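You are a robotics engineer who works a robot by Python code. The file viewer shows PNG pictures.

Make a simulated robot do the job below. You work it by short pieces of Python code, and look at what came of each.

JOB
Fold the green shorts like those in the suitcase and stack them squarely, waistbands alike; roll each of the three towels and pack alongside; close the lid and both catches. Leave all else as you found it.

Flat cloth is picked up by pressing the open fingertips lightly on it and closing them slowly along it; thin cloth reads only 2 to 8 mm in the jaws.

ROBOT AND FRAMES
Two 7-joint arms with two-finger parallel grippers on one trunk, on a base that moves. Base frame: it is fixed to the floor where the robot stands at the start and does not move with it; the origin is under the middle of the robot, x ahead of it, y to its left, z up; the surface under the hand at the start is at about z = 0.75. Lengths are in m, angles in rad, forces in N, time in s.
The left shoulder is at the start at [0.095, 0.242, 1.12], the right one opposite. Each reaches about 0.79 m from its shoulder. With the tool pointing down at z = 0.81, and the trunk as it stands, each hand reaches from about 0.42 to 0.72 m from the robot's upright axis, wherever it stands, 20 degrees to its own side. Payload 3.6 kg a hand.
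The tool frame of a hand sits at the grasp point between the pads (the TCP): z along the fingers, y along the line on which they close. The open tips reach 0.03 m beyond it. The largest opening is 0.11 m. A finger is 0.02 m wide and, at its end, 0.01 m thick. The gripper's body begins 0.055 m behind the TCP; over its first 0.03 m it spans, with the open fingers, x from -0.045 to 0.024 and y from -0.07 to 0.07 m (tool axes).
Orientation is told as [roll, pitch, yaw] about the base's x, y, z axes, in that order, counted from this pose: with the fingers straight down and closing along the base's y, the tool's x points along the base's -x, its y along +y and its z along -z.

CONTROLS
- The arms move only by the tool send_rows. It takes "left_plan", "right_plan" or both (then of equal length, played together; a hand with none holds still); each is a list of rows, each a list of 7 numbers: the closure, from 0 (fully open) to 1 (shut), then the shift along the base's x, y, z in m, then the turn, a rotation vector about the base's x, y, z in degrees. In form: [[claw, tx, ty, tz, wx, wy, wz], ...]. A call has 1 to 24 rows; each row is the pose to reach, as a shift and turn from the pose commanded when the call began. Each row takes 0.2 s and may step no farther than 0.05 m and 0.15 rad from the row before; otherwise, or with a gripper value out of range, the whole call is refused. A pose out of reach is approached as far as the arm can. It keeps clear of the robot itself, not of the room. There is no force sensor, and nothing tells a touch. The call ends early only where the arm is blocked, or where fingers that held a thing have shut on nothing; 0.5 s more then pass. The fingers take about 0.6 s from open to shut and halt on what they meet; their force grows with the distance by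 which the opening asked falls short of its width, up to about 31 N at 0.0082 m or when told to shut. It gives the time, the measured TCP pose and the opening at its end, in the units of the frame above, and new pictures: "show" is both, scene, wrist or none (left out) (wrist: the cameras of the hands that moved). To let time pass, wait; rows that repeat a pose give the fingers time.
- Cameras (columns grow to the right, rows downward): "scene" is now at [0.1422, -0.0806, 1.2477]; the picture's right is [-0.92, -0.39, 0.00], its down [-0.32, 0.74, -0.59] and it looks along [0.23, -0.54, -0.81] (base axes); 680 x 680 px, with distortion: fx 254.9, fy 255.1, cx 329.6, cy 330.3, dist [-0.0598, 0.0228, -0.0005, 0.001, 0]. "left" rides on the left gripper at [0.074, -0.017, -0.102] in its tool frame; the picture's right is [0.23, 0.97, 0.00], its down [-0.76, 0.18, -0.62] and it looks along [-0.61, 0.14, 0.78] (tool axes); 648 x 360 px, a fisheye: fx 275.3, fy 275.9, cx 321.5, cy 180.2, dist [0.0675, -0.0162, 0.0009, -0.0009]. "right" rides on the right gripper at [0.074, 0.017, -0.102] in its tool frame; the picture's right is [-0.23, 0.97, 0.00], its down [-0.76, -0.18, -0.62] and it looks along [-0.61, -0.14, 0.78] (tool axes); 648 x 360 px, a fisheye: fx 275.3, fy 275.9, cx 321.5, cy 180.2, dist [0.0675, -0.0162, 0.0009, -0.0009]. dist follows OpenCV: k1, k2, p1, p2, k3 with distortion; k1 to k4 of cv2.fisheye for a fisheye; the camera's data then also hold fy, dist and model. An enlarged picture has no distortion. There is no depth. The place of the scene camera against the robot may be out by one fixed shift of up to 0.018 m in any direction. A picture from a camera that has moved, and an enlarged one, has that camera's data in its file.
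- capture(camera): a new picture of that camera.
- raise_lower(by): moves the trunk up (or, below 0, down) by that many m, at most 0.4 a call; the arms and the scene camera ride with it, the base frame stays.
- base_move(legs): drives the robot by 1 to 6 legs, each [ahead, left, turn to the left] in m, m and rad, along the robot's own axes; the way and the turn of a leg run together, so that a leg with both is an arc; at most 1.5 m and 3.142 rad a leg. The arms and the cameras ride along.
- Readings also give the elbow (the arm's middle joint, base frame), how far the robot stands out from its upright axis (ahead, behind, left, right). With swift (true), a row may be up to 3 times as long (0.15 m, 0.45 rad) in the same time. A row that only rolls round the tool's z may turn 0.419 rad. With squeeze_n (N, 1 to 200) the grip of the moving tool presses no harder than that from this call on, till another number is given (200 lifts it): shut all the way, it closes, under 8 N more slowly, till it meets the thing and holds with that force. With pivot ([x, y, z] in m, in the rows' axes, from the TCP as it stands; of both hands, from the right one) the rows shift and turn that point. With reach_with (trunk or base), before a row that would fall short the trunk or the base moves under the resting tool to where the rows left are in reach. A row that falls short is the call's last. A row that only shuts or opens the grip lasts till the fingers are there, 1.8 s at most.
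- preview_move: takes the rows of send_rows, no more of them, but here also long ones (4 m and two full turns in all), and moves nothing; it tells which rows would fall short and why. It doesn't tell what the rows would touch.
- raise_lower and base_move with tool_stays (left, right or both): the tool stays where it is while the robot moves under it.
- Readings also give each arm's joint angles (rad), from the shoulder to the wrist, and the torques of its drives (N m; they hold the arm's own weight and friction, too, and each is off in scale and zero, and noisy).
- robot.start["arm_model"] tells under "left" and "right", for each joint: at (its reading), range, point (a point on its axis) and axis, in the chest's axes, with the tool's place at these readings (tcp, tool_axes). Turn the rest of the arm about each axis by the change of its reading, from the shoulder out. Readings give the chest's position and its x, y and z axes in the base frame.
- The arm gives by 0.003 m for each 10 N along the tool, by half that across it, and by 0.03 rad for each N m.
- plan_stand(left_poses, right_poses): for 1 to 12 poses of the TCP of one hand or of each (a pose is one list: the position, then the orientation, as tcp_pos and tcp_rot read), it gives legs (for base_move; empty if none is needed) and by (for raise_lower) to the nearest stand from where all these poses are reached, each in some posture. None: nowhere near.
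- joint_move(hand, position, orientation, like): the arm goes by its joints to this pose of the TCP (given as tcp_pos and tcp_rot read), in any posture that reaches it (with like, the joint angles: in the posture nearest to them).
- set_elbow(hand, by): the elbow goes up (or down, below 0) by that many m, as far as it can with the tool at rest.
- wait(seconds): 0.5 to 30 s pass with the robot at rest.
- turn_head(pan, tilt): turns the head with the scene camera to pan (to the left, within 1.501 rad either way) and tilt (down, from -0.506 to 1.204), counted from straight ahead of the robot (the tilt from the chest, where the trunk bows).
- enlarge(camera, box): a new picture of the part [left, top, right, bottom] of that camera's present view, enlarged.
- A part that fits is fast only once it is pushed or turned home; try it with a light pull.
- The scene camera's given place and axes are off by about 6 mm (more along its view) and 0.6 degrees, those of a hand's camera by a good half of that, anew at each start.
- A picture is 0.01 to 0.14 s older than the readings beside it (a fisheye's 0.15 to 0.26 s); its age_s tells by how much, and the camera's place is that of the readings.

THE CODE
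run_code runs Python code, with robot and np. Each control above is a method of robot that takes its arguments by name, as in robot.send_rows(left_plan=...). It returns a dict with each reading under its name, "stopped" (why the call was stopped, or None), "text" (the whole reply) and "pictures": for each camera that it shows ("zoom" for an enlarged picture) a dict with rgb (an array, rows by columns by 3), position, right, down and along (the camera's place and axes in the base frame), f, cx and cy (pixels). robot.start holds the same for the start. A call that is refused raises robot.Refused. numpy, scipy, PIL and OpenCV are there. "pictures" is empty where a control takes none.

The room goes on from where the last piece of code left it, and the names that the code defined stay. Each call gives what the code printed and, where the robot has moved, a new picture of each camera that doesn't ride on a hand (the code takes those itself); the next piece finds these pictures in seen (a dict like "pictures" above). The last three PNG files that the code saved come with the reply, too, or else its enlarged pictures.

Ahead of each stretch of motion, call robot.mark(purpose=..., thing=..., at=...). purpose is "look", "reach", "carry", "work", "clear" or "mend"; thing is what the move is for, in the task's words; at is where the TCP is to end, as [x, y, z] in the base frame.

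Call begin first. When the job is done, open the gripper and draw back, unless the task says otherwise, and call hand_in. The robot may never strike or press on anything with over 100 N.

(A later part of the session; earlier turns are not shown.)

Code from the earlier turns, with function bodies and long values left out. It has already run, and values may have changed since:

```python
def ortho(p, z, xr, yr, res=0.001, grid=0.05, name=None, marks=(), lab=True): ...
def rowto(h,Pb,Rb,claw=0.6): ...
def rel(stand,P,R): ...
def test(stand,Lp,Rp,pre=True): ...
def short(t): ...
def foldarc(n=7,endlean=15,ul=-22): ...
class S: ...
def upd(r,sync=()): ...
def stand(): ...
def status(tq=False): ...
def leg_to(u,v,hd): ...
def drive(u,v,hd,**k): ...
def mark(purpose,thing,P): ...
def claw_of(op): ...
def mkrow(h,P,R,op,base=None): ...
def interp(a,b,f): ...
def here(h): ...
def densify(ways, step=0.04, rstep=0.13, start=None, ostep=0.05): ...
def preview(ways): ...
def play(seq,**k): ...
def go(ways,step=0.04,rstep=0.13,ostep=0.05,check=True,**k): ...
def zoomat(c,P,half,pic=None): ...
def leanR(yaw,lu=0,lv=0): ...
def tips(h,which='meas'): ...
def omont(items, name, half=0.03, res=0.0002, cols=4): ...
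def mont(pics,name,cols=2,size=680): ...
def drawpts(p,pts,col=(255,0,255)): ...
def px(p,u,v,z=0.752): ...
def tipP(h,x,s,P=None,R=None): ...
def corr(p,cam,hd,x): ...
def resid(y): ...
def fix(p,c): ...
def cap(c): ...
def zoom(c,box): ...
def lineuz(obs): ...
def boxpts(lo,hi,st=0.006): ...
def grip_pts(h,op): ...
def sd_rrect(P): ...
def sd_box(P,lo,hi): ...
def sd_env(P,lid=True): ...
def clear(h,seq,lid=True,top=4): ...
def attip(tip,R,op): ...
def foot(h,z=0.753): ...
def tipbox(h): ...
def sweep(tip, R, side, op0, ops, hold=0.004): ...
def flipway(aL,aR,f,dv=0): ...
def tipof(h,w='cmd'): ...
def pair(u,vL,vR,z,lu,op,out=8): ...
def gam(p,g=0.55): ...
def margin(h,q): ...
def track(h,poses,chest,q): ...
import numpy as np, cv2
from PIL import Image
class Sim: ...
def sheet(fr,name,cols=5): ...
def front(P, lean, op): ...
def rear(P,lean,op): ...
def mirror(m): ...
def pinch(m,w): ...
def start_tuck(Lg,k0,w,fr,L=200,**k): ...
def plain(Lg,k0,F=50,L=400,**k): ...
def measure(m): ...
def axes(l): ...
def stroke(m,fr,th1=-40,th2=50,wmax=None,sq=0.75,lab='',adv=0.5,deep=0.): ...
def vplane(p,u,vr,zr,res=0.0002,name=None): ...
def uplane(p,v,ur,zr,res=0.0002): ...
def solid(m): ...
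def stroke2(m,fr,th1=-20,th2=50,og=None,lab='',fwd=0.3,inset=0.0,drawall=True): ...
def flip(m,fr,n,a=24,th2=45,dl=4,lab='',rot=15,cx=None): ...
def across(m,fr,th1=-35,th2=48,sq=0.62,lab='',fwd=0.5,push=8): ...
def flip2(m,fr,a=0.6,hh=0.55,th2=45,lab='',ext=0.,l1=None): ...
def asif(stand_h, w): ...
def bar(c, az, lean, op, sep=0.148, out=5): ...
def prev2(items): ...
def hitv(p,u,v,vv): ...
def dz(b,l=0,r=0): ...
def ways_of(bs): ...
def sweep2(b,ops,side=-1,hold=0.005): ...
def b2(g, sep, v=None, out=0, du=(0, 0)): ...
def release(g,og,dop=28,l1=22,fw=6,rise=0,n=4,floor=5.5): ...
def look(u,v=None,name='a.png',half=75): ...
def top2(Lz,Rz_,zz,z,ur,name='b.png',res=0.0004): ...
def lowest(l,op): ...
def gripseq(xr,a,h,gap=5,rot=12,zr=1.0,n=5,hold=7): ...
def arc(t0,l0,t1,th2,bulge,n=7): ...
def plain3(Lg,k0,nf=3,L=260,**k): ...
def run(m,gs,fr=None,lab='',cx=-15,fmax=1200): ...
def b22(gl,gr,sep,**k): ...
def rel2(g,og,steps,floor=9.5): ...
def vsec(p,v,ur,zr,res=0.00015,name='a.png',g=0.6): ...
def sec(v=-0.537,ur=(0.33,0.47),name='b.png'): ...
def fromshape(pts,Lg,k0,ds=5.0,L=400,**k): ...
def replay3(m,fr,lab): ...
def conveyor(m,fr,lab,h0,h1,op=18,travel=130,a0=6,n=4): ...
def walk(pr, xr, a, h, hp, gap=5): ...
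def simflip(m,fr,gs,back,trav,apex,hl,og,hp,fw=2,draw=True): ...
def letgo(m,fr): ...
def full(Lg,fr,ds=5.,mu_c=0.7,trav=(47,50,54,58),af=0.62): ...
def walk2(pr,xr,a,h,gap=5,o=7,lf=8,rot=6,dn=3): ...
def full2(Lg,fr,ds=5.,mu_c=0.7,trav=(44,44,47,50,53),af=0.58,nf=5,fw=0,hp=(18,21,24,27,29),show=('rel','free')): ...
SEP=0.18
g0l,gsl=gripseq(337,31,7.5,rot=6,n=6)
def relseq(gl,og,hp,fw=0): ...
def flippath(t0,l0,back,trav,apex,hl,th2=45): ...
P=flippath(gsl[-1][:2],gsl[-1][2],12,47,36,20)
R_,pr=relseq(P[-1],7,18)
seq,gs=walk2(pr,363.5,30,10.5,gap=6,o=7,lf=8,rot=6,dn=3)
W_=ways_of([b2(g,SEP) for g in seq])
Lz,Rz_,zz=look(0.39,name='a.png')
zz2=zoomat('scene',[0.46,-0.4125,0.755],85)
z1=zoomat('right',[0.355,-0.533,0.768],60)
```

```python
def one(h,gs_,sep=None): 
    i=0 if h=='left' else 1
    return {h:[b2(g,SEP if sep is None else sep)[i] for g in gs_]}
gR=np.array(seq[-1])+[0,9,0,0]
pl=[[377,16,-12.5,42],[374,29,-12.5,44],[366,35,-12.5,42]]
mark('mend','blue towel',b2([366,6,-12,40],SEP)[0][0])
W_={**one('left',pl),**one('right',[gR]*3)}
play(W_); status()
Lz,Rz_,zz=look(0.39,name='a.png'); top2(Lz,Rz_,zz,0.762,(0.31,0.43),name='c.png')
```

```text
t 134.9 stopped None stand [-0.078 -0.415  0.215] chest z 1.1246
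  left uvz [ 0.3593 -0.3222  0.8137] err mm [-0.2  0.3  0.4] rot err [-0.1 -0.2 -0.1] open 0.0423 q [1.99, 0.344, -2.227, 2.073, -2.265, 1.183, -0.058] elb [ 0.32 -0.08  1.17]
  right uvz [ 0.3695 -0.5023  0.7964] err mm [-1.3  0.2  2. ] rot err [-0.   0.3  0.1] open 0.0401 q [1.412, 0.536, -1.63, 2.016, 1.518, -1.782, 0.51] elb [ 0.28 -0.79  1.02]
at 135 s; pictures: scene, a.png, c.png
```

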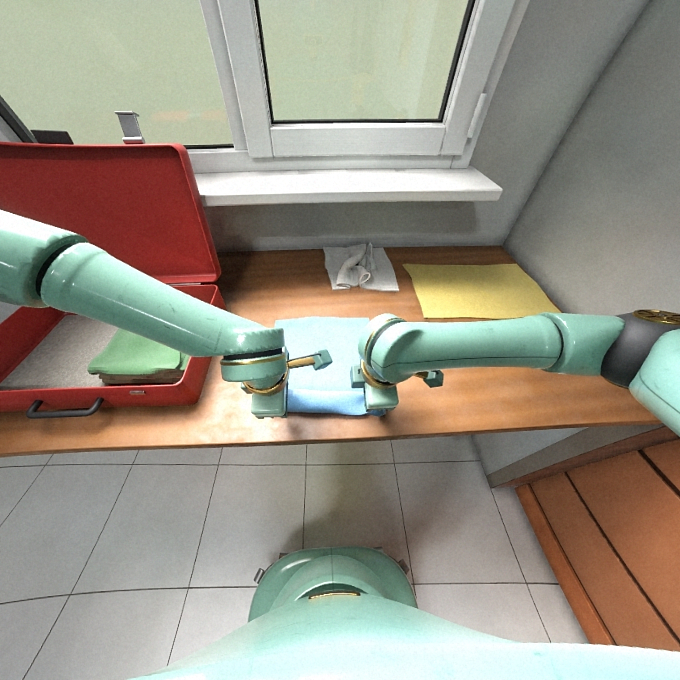

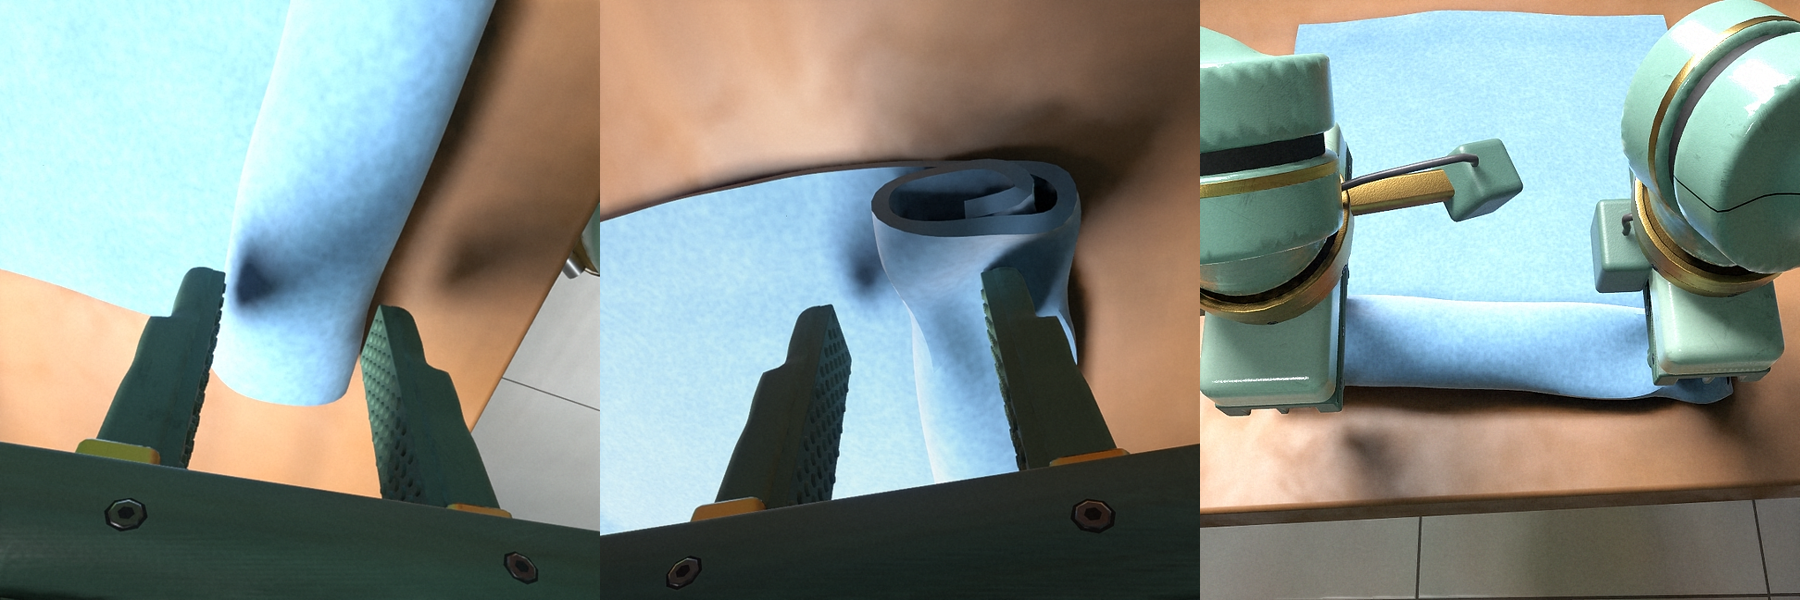

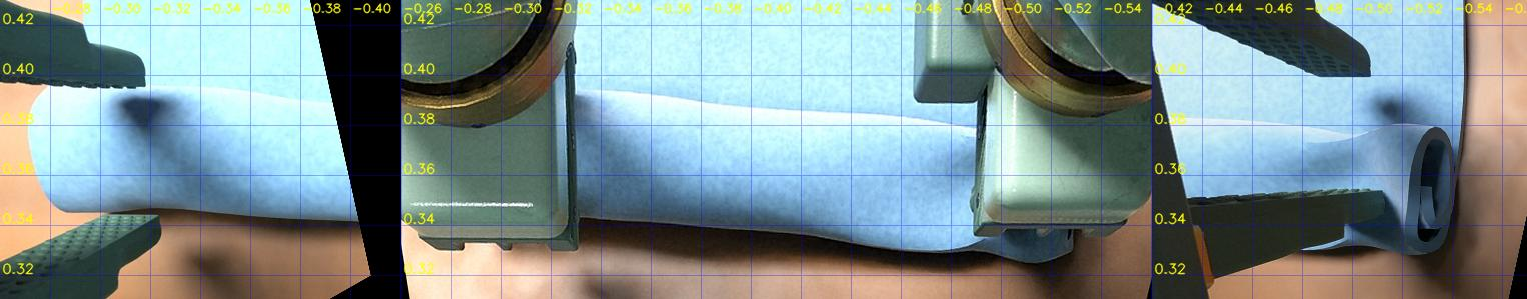

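```python
g0l,gsl=gripseq(345,29,10.0,gap=5,rot=6,n=6); f_,up=axes(g0l[2])
g0r,gsr=gripseq(328,29,10.0,gap=5,rot=6,n=6); ghr=g0r+np.r_[up*34,0,2]
pl=[g0l+np.r_[up*26,0,3],g0l+np.r_[up*10,0,1],g0l]+gsl
prr=[gR]*4+[gR+[0,10,0,0],gR+[-1,24,0,0],(gR+[-1,24,0,0]+ghr)/2+[0,3,0,0],ghr,ghr,ghr]
W_={**one('left',pl),**one('right',prr)}; print(len(pl),len(prr),preview(W_))
mark('work','blue towel',b2(gsl[-1],SEP)[0][0])
play(W_); status()
Lz,Rz_,zz=look(0.38,name='a.png'); top2(Lz,Rz_,zz,0.762,(0.30,0.42),name='c.png')
```

```text
10 10 every row is in reach
t 137.3 stopped None stand [-0.077 -0.415  0.215] chest z 1.1246
  left uvz [ 0.3658 -0.3232  0.7902] err mm [-0.9 -0.7  0.9] rot err [ 0.   0.  -0.2] open 0.0086 q [1.923, 0.337, -2.222, 1.958, -2.145, 1.14, -0.19] elb [ 0.32 -0.09  1.15]
  right uvz [ 0.3248 -0.5028  0.8184] err mm [-0.3 -0.3  0.2] rot err [-0.   0.   0.1] open 0.0371 q [1.463, 0.552, -1.681, 2.211, 1.553, -1.874, 0.724] elb [ 0.29 -0.79  1.03]
at 138 s; pictures: scene, a.png, c.png
```

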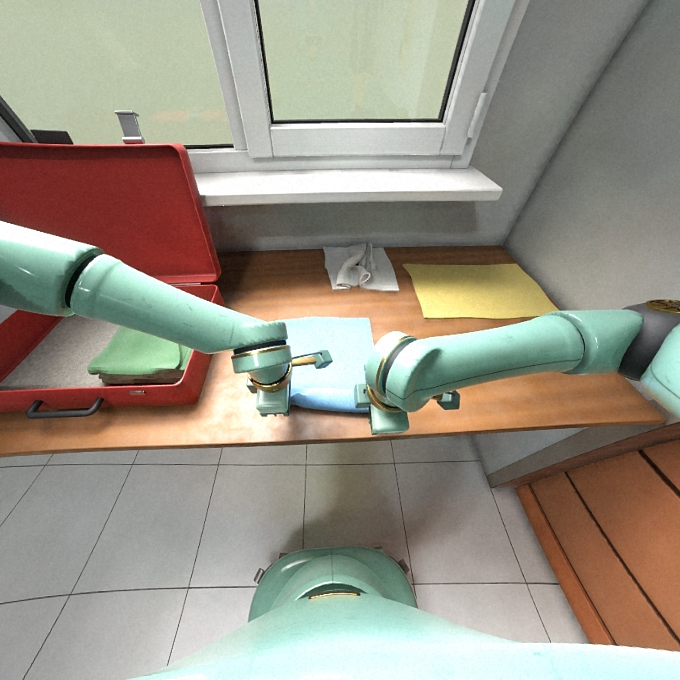

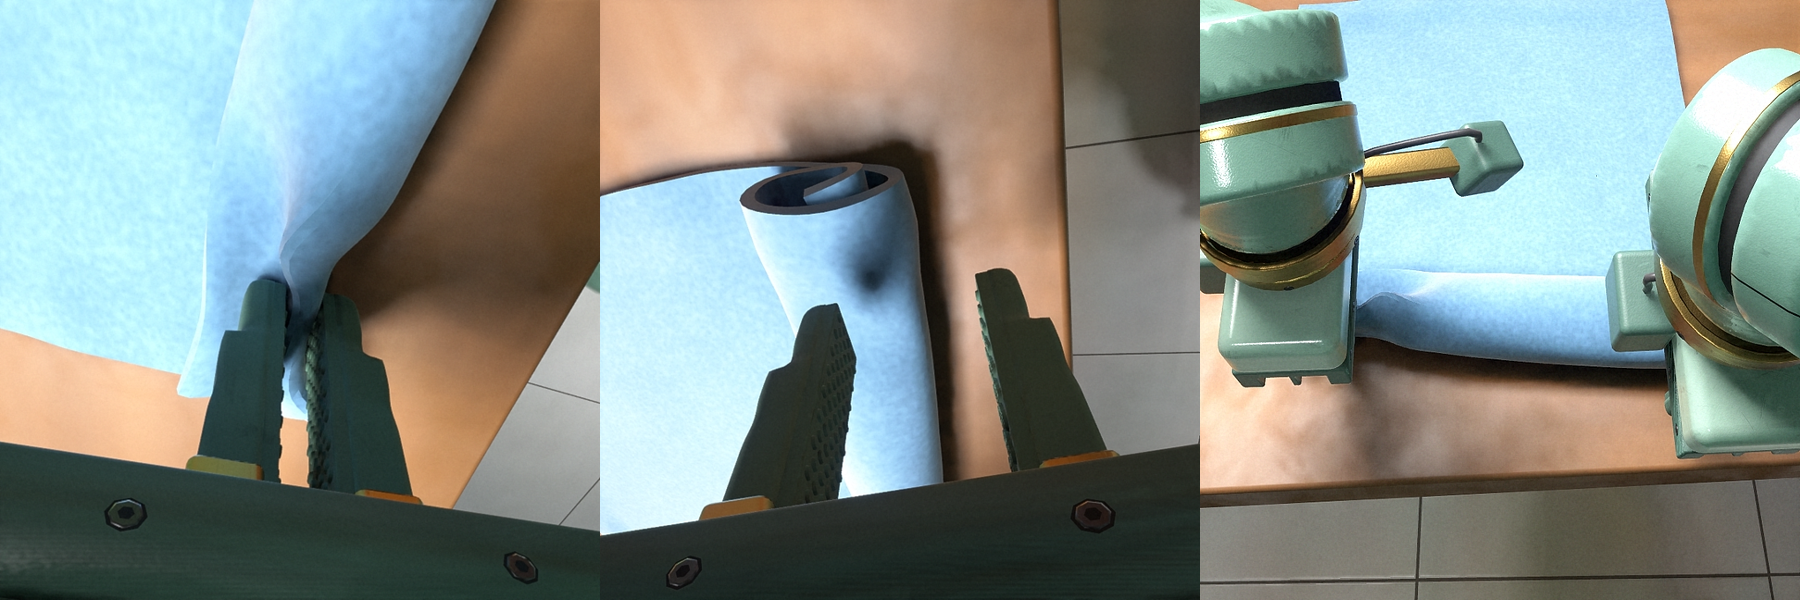

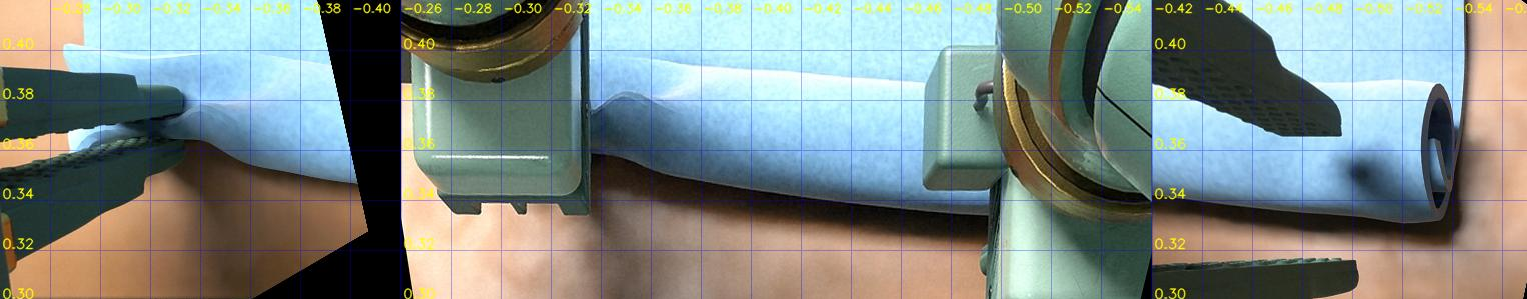

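```python
g0r,gsr=gripseq(332.5,28.5,10.0,gap=5,rot=6,n=6)
prr=[g0r+np.r_[up*28,0,3],g0r+np.r_[up*10,0,1],g0r]+gsr
play(one('right',prr)); status()
def flip2h(gl,gr,back,trav,apex,hl,og,hp,fw=0):
    Pl=flippath(gl[:2],gl[2],back[0],trav[0],apex,hl); Pr=flippath(gr[:2],gr[2],back[1],trav[1],apex,hl)
    Rl,pl_=relseq(Pl[-1],og,hp,fw); Rr,pr_=relseq(Pr[-1],og,hp,fw)
    return Pl,Pr,Rl,Rr
Pl,Pr,Rl,Rr=flip2h(gsl[-1],gsr[-1],(12,10),(46,51),39,22,7,20,fw=4)
print(np.round(Pl[-1]),np.round(Pr[-1]))
W_={**one('left',Pl+Rl),**one('right',Pr+Rr)}; print(preview(W_))
assert S.op['right']>0.004 and S.op['left']>0.004
mark('work','blue towel',b2(Pr[-1],SEP)[1][0])
play({**one('left',Pl),**one('right',Pr)}); status()
Lz,Rz_,zz=look(0.39,name='a.png')
```

```text
t 139.8 stopped None stand [-0.078 -0.415  0.215] chest z 1.1247
  left uvz [ 0.3653 -0.3231  0.7901] err mm [-1.3 -0.6  0.8] rot err [ 0.   0.  -0.2] open 0.0086 q [1.923, 0.335, -2.222, 1.958, -2.147, 1.138, -0.188] elb [ 0.32 -0.09  1.15]
  right uvz [ 0.3522 -0.502   0.7937] err mm [-1.3  0.5  3.4] rot err [ 0.4 -0.2  0.2] open 0.0083 q [1.419, 0.539, -1.641, 2.025, 1.592, -1.77, 0.506] elb [ 0.28 -0.79  1.02]
[400.  22.  45.   0.] [394.  22.  45.   0.]
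every row is in reach
Traceback (most recent call last):
  File "code104", line 11, in <module>
    assert S.op['right']>0.004 and S.op['left']>0.004
           ^^^^^^^^^^^^^^^^^^^^^^^^^^^^^^^^^^^^^^^^^^
AssertionError
at 140 s; pictures: scene
```

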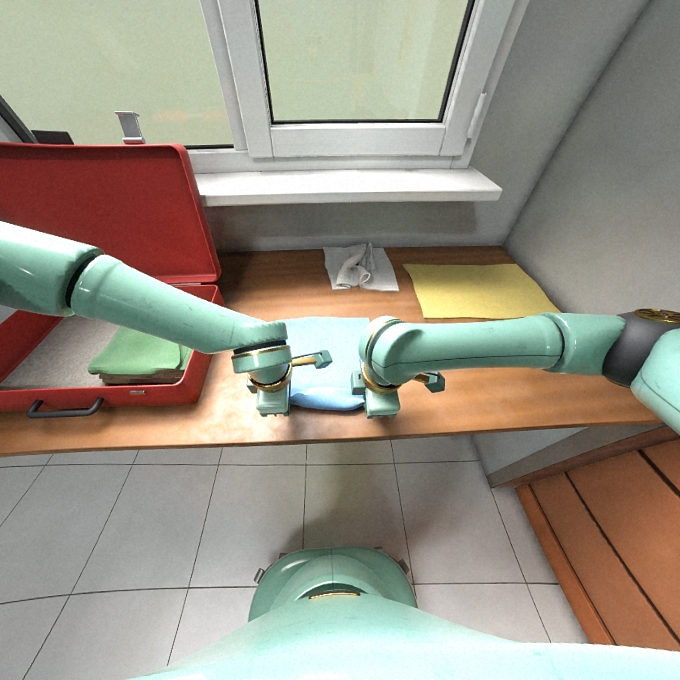

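```python
print({k:type(v).__name__ for k,v in S.r.items()})
mark('work','blue towel',b2(Pr[-1],SEP)[1][0])
play({**one('left',Pl),**one('right',Pr)}); status()
Lz,Rz_,zz=look(0.39,name='a.png')
play({**one('left',Rl),**one('right',Rr)}); status()
Lz,Rz_,zz=look(0.39,name='b.png'); top2(Lz,Rz_,zz,0.762,(0.33,0.45),name='c.png')
```

```text
{'stopped': 'NoneType', 'text': 'str', 't': 'float', 'left_tcp_pos': 'list', 'left_tcp_rot': 'list', 'left_opening': 'float', 'left_joint angles': 'list', 'left_joint torques': 'list', 'left_elbow': 'list', 'right_tcp_pos': 'list', 'right_tcp_rot': 'list', 'right_opening': 'float', 'right_joint angles': 'list', 'right_joint torques': 'list', 'right_elbow': 'list', "right joints allow a turn about the tool's z of": 'list', 'trunk travel left (down, up)': 'list', 'robot x, y, heading': 'list', 'stands out': 'list', 'chest position': 'list', 'chest axes': 'list', 'head pan, tilt': 'list', 'pictures': 'dict'}
t 142.1 stopped None stand [-0.078 -0.415  0.215] chest z 1.1245
  left uvz [ 0.4202 -0.3232  0.7924] err mm [-0.5 -0.7  0.2] rot err [-0.  -0.  -0.3] open 0.0086 q [1.637, -0.049, -2.3, 0.62, -1.384, 2.161, -1.833] elb [ 0.32 -0.21  1.06]
  right uvz [ 0.4149 -0.5025  0.7925] err mm [ 0.1 -0.  -0.7] rot err [ 0.3  0.2 -0. ] open 0.0068 q [1.478, 0.089, -1.709, 0.726, 2.864, -2.374, -0.014] elb [ 0.32 -0.65  1.02]
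t 143.5 stopped None stand [-0.078 -0.415  0.215] chest z 1.1245
  left uvz [ 0.4232 -0.3228  0.7969] err mm [-0.4 -0.3 -0.6] rot err [-0.3  0.  -0.1] open 0.041 q [1.852, 0.316, -2.11, 1.583, -1.775, 1.264, -0.735] elb [ 0.32 -0.1   1.13]
  right uvz [ 0.417  -0.5025  0.7984] err mm [-0.6 -0.  -0.1] rot err [ 0.1 -0.2 -0.1] open 0.0409 q [1.501, 0.443, -1.616, 1.63, 1.902, -1.738, 0.175] elb [ 0.3  -0.76  1.04]
at 143 s; pictures: scene, a.png, b.png, c.png
```

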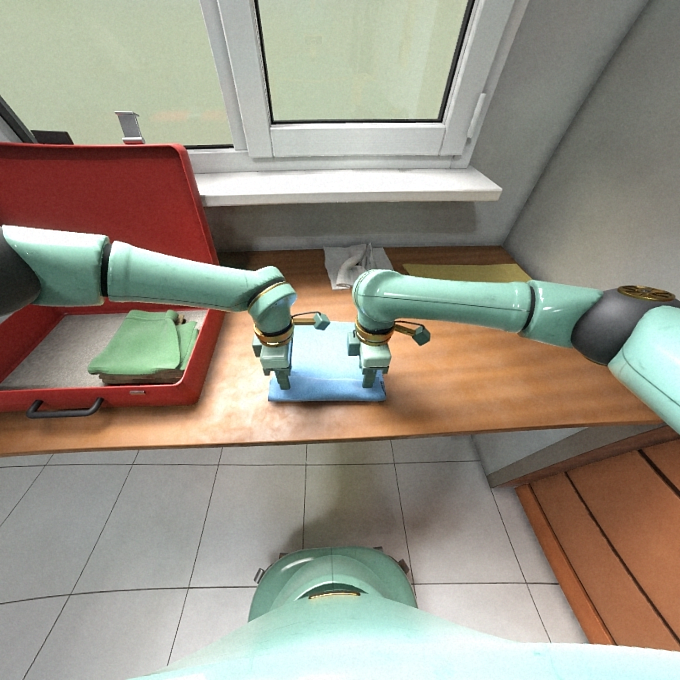

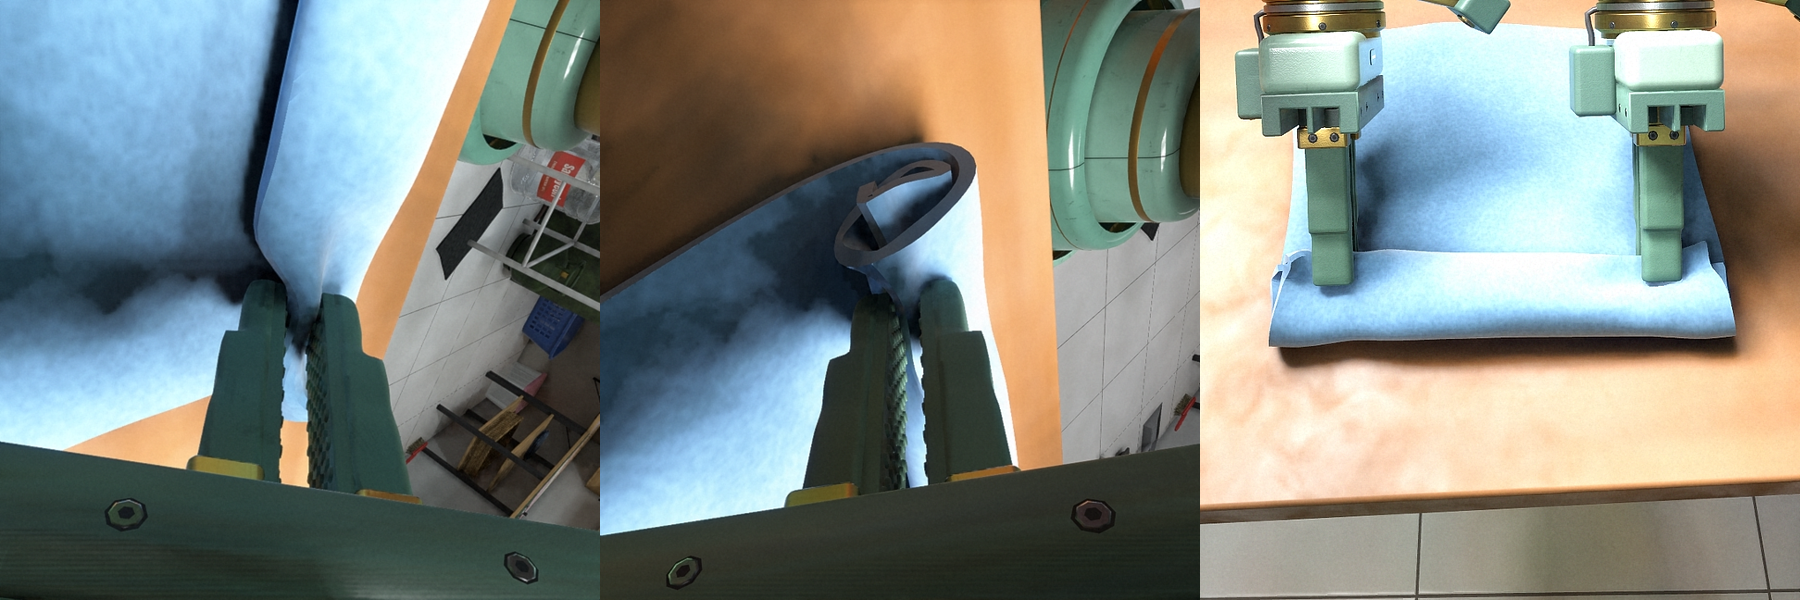

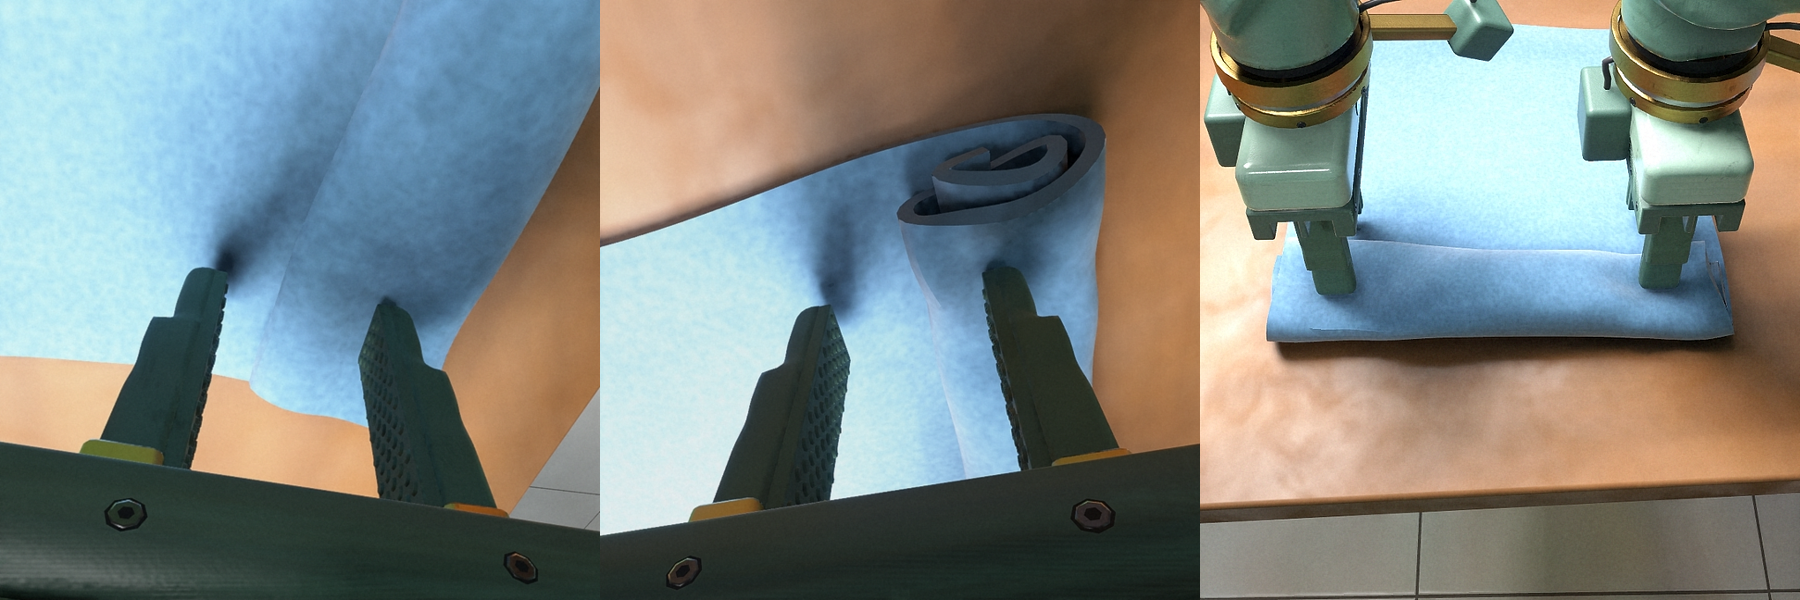

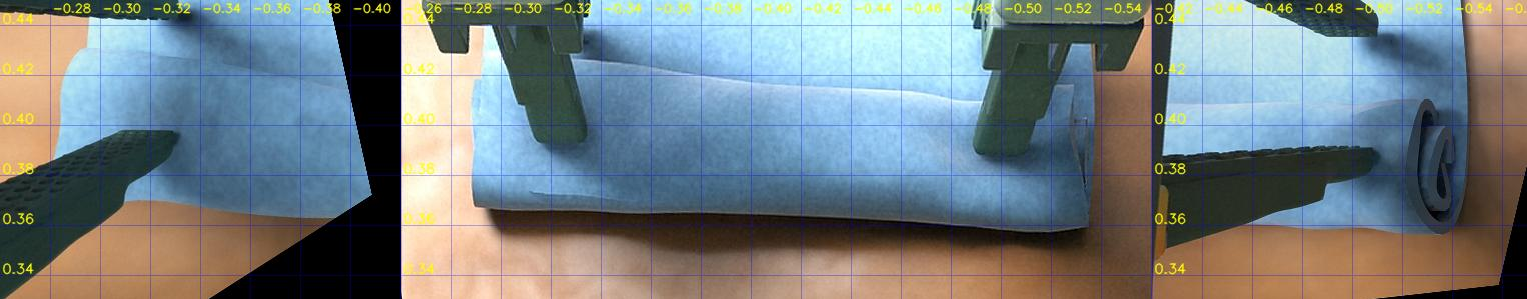

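```python
def opn(h): return S.r[h+'_opening']*1e3
def hoverseq(gcur,g0,hh=36):
    f_,up=axes(g0[2]); gh=g0+np.r_[up*hh,0,2]; gcur=np.array(gcur,float)
    n=int(np.ceil(abs(gcur[2]-gh[2])/8.0)); top=max(gh[1]+4,gcur[1]+24)
    a=gcur+[1,14,0,0]; L=[a]; n=max(n,3)
    for k in np.linspace(0,1,n+1)[1:]:
        w=k**1.6; L.append(np.array([a[0]+(gh[0]-a[0])*w,top+(gh[1]-top)*k**3,a[2]+(gh[2]-a[2])*k,a[3]+(gh[3]-a[3])*k]))
    return L
def down(g0): f_,up=axes(g0[2]); return [g0+np.r_[up*20,0,2],g0+np.r_[up*7,0,1],g0]
g0r,gsr=gripseq(356,32,13,gap=6,rot=6,n=6)
hs=hoverseq(Rr[-1],g0r); print(np.round(hs,1))
mark('work','blue towel',b2(g0r,SEP)[1][0])
play(one('right',hs)); status()
Lz,Rz_,zz=look(0.39,name='b.png'); top2(Lz,Rz_,zz,0.762,(0.33,0.45),name='c.png')
```

```text
[[416.5  32.6   4.   41. ]
 [406.6  46.2  -2.6  41.2]
 [386.6  45.1  -9.1  41.3]
 [359.3  42.3 -15.7  41.5]]
t 144.7 stopped None stand [-0.077 -0.415  0.215] chest z 1.1245
  left uvz [ 0.4229 -0.3226  0.7972] err mm [-0.7 -0.1 -0.3] rot err [-0.2  0.2 -0.1] open 0.041 q [1.852, 0.316, -2.11, 1.583, -1.773, 1.267, -0.738] elb [ 0.32 -0.09  1.13]
  right uvz [ 0.3505 -0.5031  0.8206] err mm [-0.6 -0.6 -0.6] rot err [-0.  -0.3 -0.1] open 0.0409 q [1.538, 0.545, -1.735, 2.157, 1.508, -1.784, 0.672] elb [ 0.29 -0.79  1.05]
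at 145 s; pictures: scene, b.png, c.png
```

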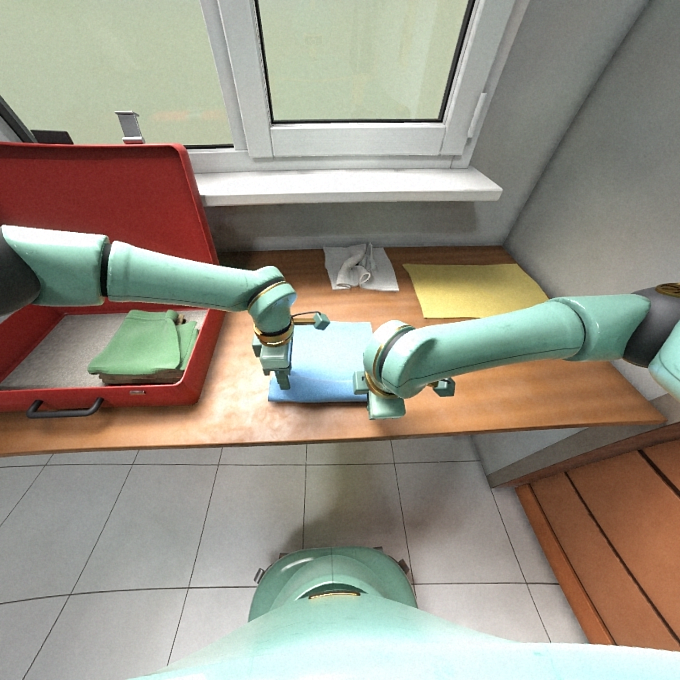

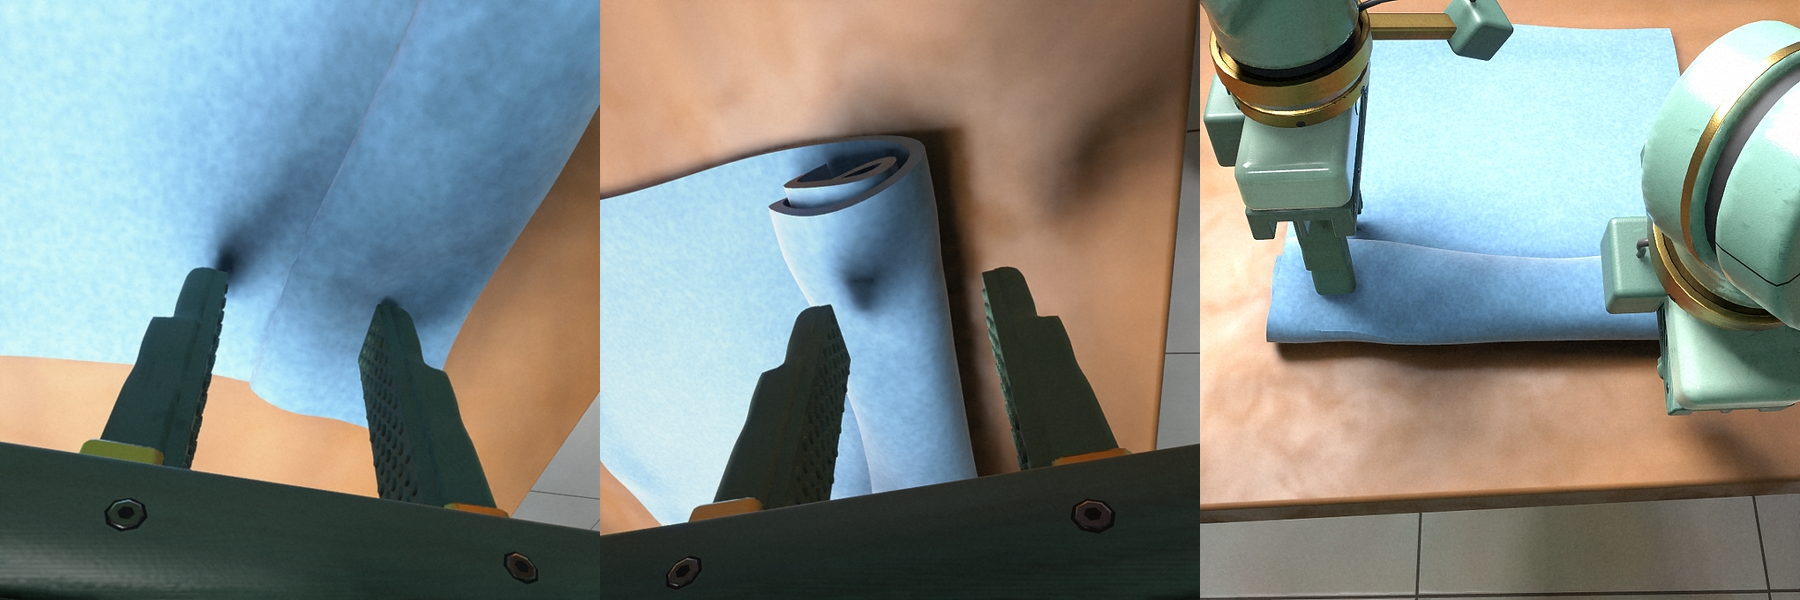

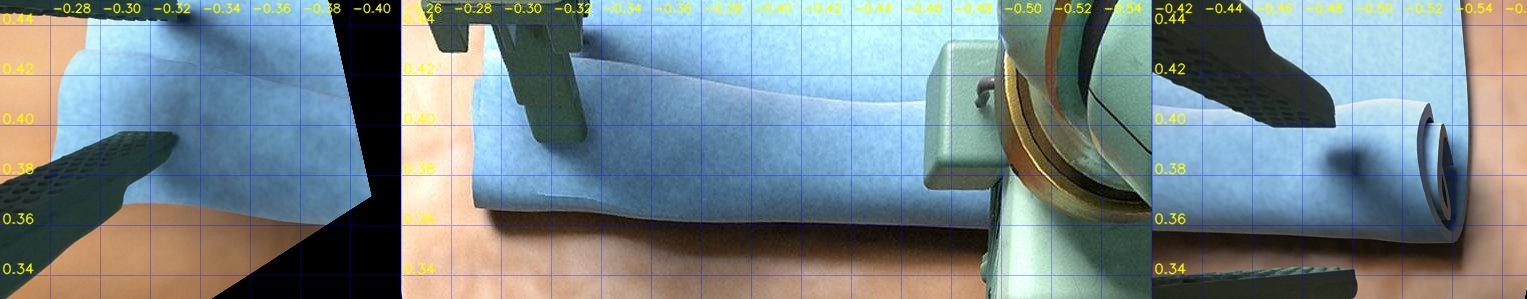

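```python
g0r,gsr=gripseq(354,31,13,gap=6,rot=6,n=6); g0l,gsl=gripseq(364,32,13,gap=6,rot=6,n=6)
hs=hoverseq(Rl[-1],g0l)
prr=down(g0r)+gsr; pl=[Rl[-1]]*3+hs; pl+= [pl[-1]]*(len(prr)-len(pl))
play({**one('left',pl),**one('right',prr)}); status()
Lz,Rz_,zz=look(0.39,name='b.png'); top2(Lz,Rz_,zz,0.762,(0.33,0.45),name='c.png')
```

```text
t 146.8 stopped None stand [-0.078 -0.415  0.215] chest z 1.1256
  left uvz [ 0.3583 -0.3219  0.8199] err mm [-0.8  0.6 -0.3] rot err [ 0.   0.  -0.3] open 0.041 q [1.995, 0.346, -2.225, 2.114, -2.349, 1.22, -0.007] elb [ 0.32 -0.09  1.17]
  right uvz [ 0.3755 -0.5022  0.7948] err mm [-0.9  0.3  1.9] rot err [ 0.2 -0.3 -0. ] open 0.0086 q [1.487, 0.524, -1.705, 1.97, 1.553, -1.682, 0.464] elb [ 0.29 -0.78  1.04]
at 147 s; pictures: scene, b.png, c.png
```

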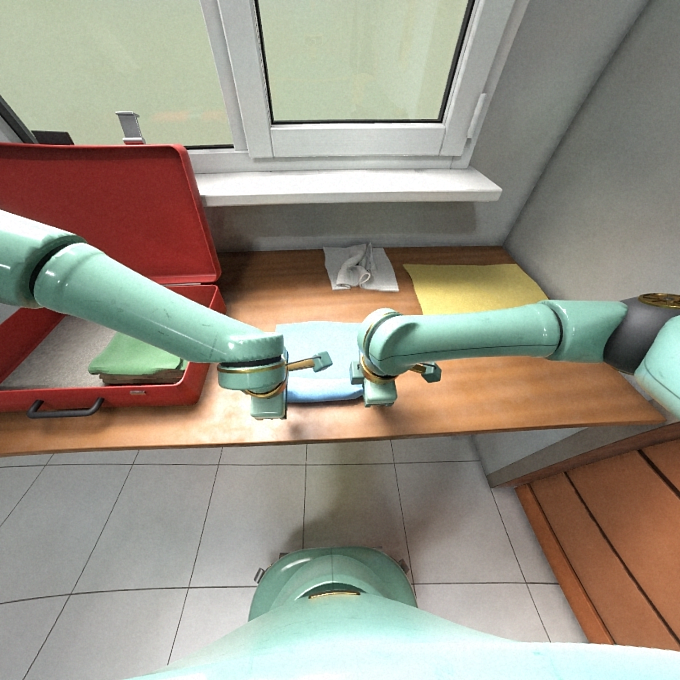

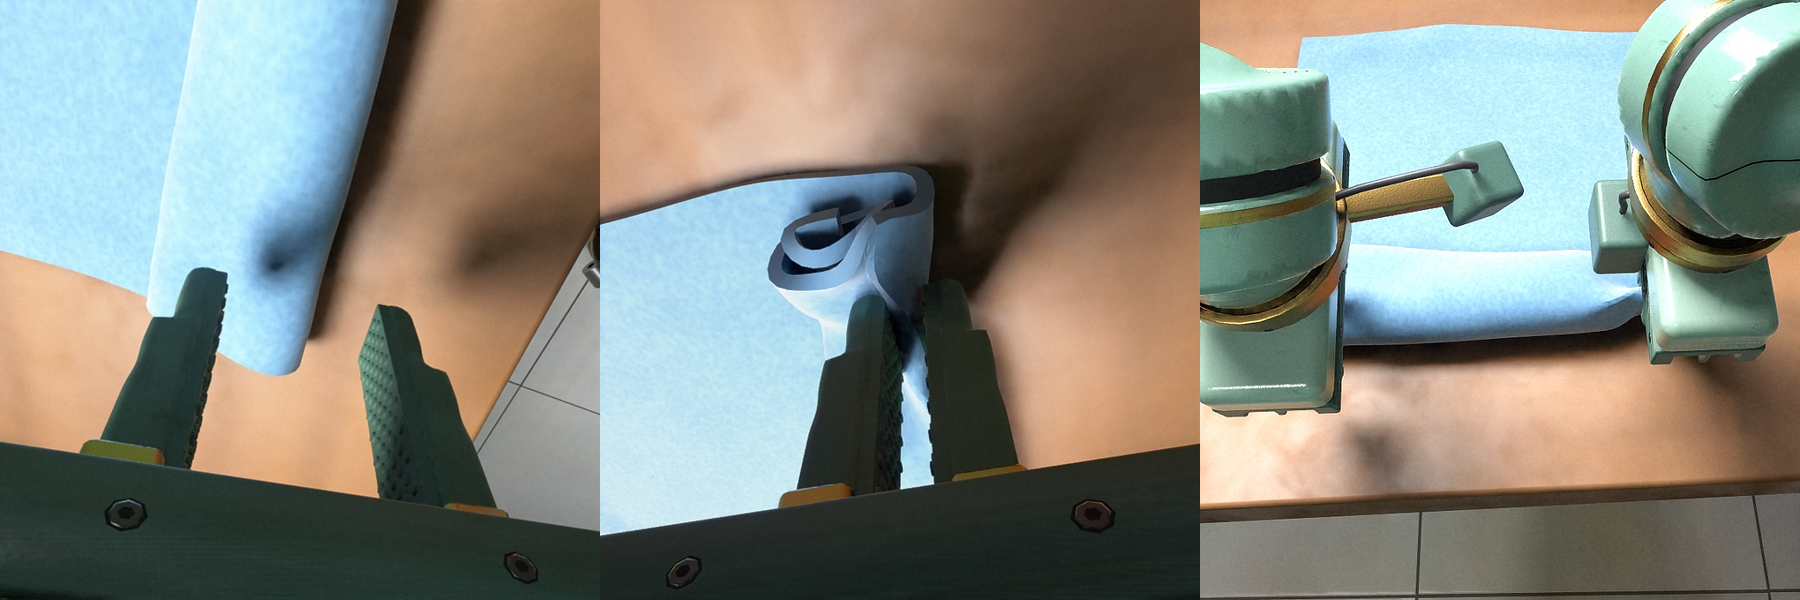

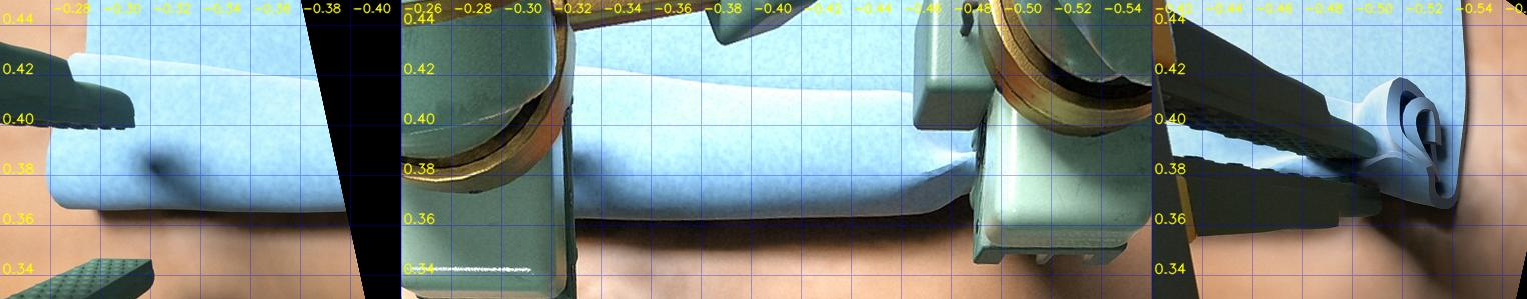

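```python
g0l,gsl=gripseq(365,33,12,gap=6,rot=6,n=6)
play(one('left',down(g0l)+gsl)); status()
Pl,Pr,Rl,Rr=flip2h(gsl[-1],gsr[-1],(34,29),(46,51),42,24,7,22,fw=4)
print(np.round(Pl[-1]),np.round(Pr[-1]))
W_={**one('left',Pl+Rl),**one('right',Pr+Rr)}; pv=preview(W_); print(pv)
assert opn('left')>5 and opn('right')>5 and 'every row' in pv
mark('work','blue towel',b2(Pr[-1],SEP)[1][0])
play({**one('left',Pl),**one('right',Pr)}); status()
Lz,Rz_,zz=look(0.39,name='a.png')
play({**one('left',Rl),**one('right',Rr)}); status()
Lz,Rz_,zz=look(0.39,name='b.png'); top2(Lz,Rz_,zz,0.762,(0.33,0.45),name='c.png')
```

```text
t 148.8 stopped None stand [-0.078 -0.415  0.215] chest z 1.1257
  left uvz [ 0.3882 -0.3234  0.7931] err mm [-2.  -0.9  1.9] rot err [-0.2 -0.3 -0.3] open 0.0086 q [1.915, 0.337, -2.206, 1.888, -2.124, 1.134, -0.255] elb [ 0.32 -0.09  1.14]
  right uvz [ 0.3755 -0.5021  0.7948] err mm [-0.8  0.4  1.9] rot err [ 0.2 -0.3 -0. ] open 0.0086 q [1.487, 0.524, -1.705, 1.97, 1.552, -1.681, 0.464] elb [ 0.29 -0.78  1.04]
[402.  24.  45.   0.] [399.  24.  45.   0.]
every row is in reach
t 150.9 stopped None stand [-0.078 -0.415  0.215] chest z 1.1247
  left uvz [ 0.4214 -0.3237  0.7947] err mm [-1.4 -1.2  0.5] rot err [-0.3  0.2 -0. ] open 0.0079 q [1.635, -0.052, -2.297, 0.604, -1.391, 2.18, -1.847] elb [ 0.32 -0.21  1.06]
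  right uvz [ 0.4195 -0.5022  0.7955] err mm [-0.3  0.3  0.3] rot err [-0.1 -0.  -0.1] open 0.0077 q [1.471, 0.07, -1.672, 0.684, 2.861, -2.424, 0.01] elb [ 0.32 -0.64  1.02]
t 152.4 stopped None stand [-0.078 -0.415  0.215] chest z 1.1249
  left uvz [ 0.4245 -0.323   0.8002] err mm [-1.1 -0.5  0.7] rot err [-0.1 -0.1 -0. ] open 0.0409 q [1.859, 0.312, -2.11, 1.58, -1.77, 1.271, -0.738] elb [ 0.32 -0.1   1.13]
  right uvz [ 0.4219 -0.5025  0.8008] err mm [-0.7  0.   0.3] rot err [ 0.   0.  -0.1] open 0.0412 q [1.471, 0.433, -1.564, 1.602, 1.909, -1.792, 0.171] elb [ 0.3  -0.76  1.03]
at 152 s; pictures: scene, a.png, b.png, c.png
```

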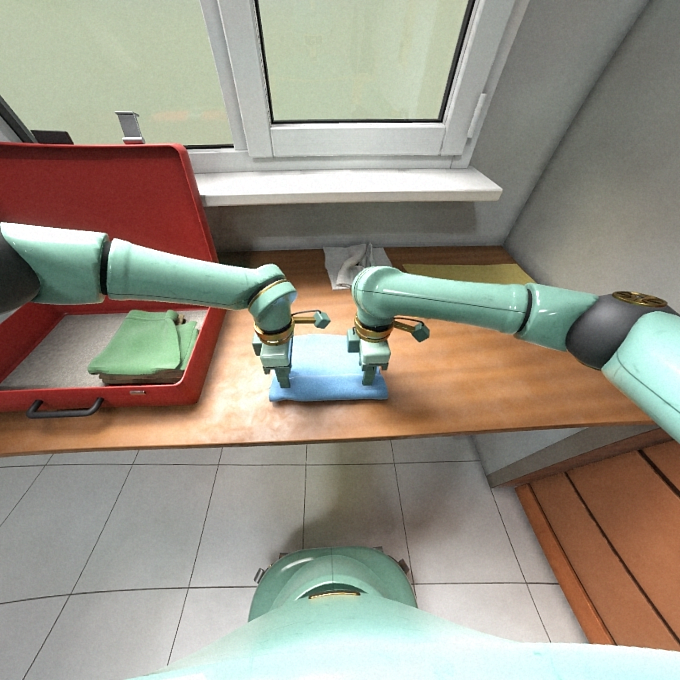

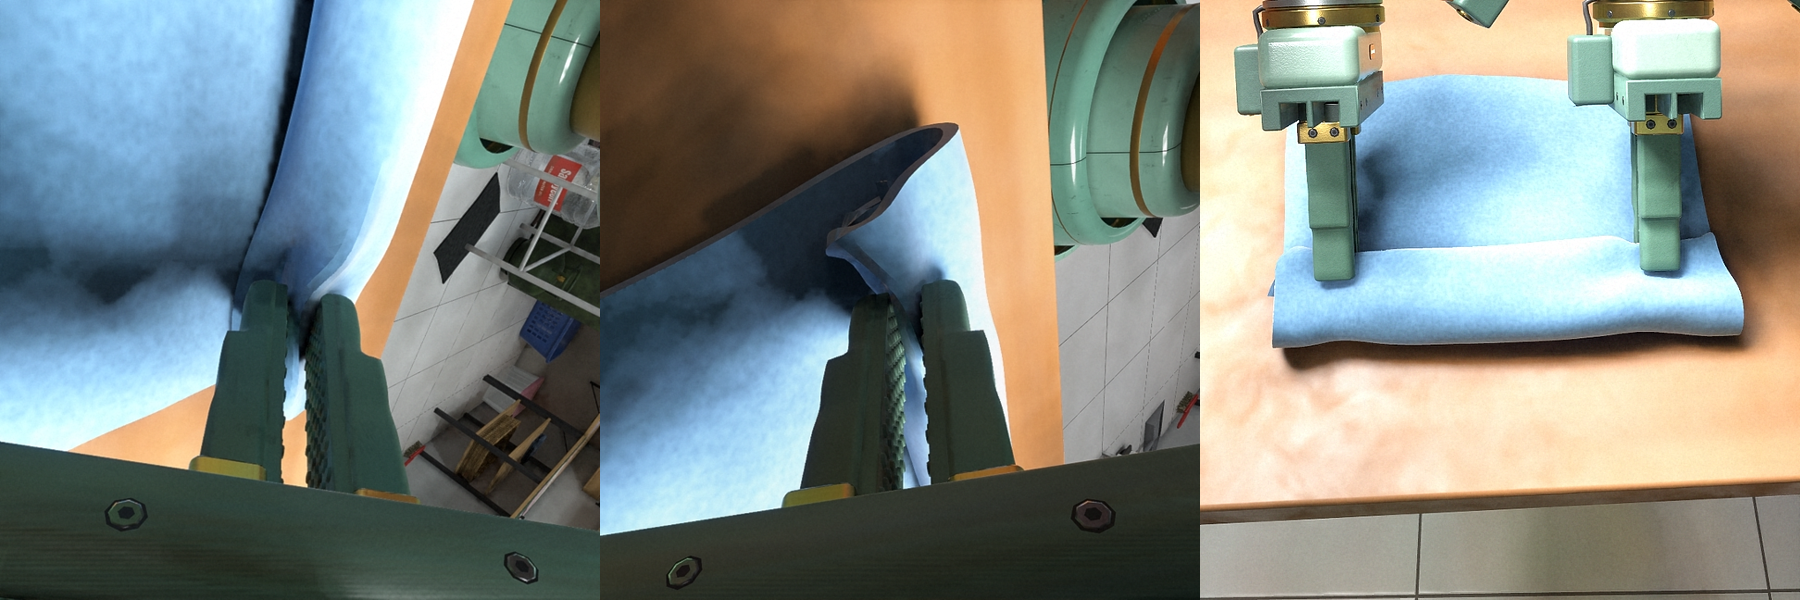

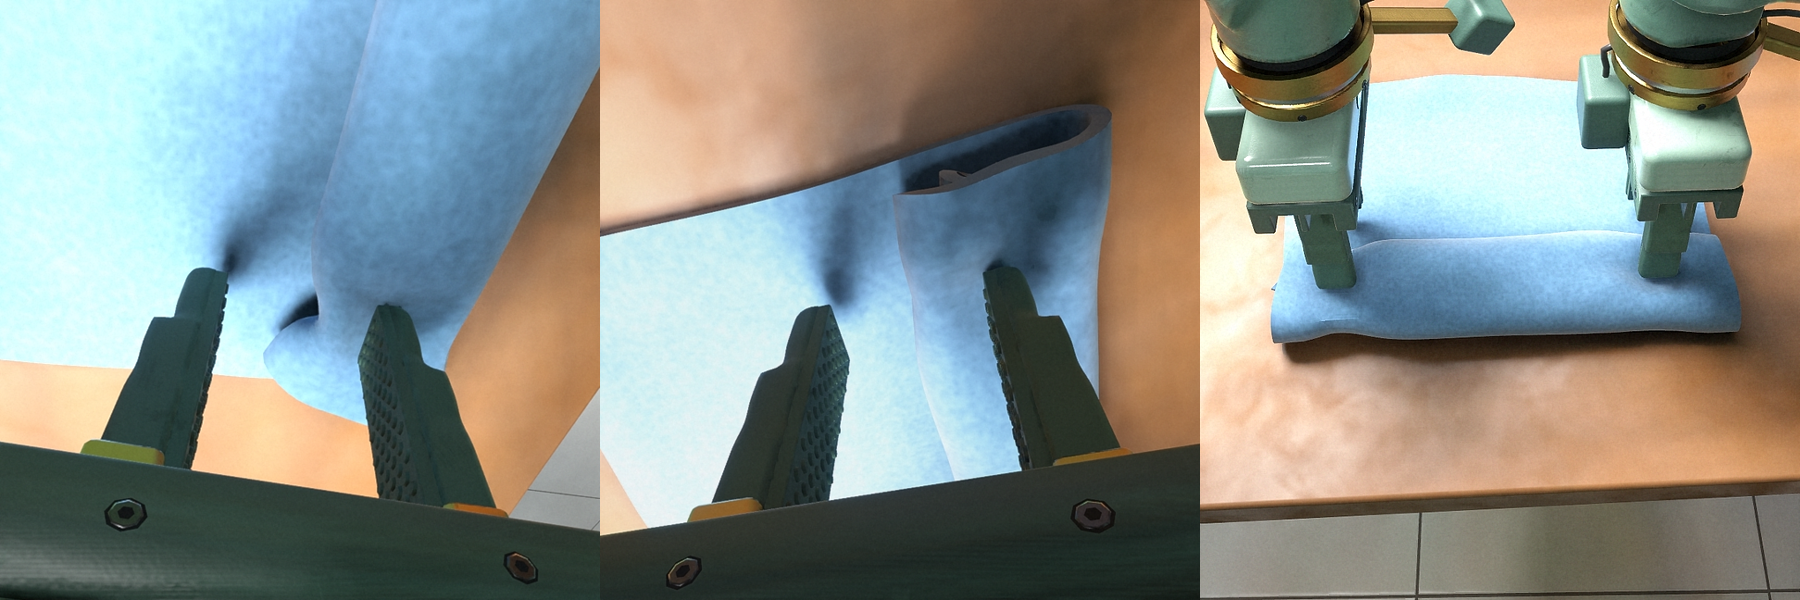

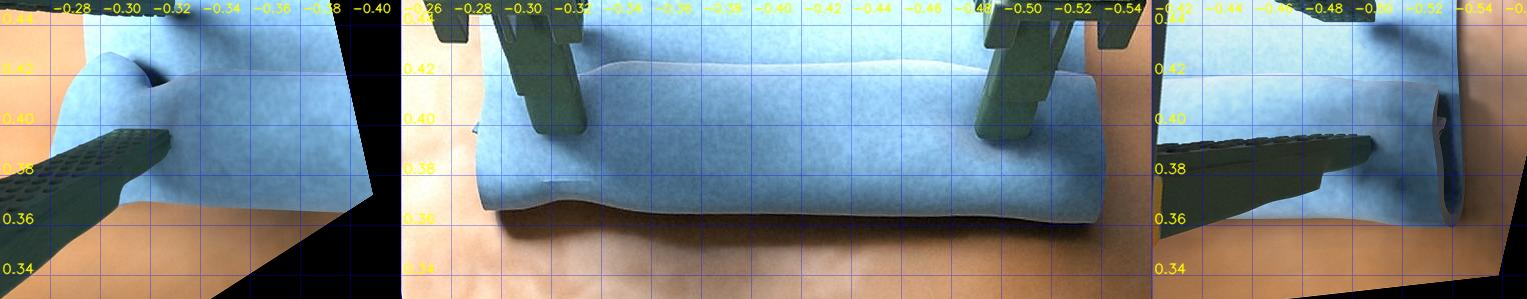

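```python
g0r,gsr=gripseq(359,36,15,gap=6,rot=6,n=6); g0l,gsl=gripseq(363,36,15,gap=6,rot=6,n=6)
hr=hoverseq(Rr[-1],g0r,38); hl_=hoverseq(Rl[-1],g0l,38)
mark('work','blue towel',b2(g0r,SEP)[1][0])
play(one('right',hr)); status()
Lz,Rz_,zz=look(0.39,name='b.png'); top2(Lz,Rz_,zz,0.762,(0.33,0.45),name='c.png')
```

```text
t 153.7 stopped None stand [-0.077 -0.415  0.215] chest z 1.1249
  left uvz [ 0.4248 -0.3228  0.8003] err mm [-0.8 -0.3  0.8] rot err [-0.1 -0.1 -0. ] open 0.0409 q [1.859, 0.314, -2.11, 1.58, -1.77, 1.271, -0.74] elb [ 0.32 -0.1   1.13]
  right uvz [ 0.354  -0.5023  0.8237] err mm [-0.5  0.2 -0.2] rot err [ 0.3 -0.4 -0. ] open 0.0443 q [1.494, 0.552, -1.682, 2.157, 1.499, -1.827, 0.665] elb [ 0.29 -0.79  1.04]
at 154 s; pictures: scene, b.png, c.png
```

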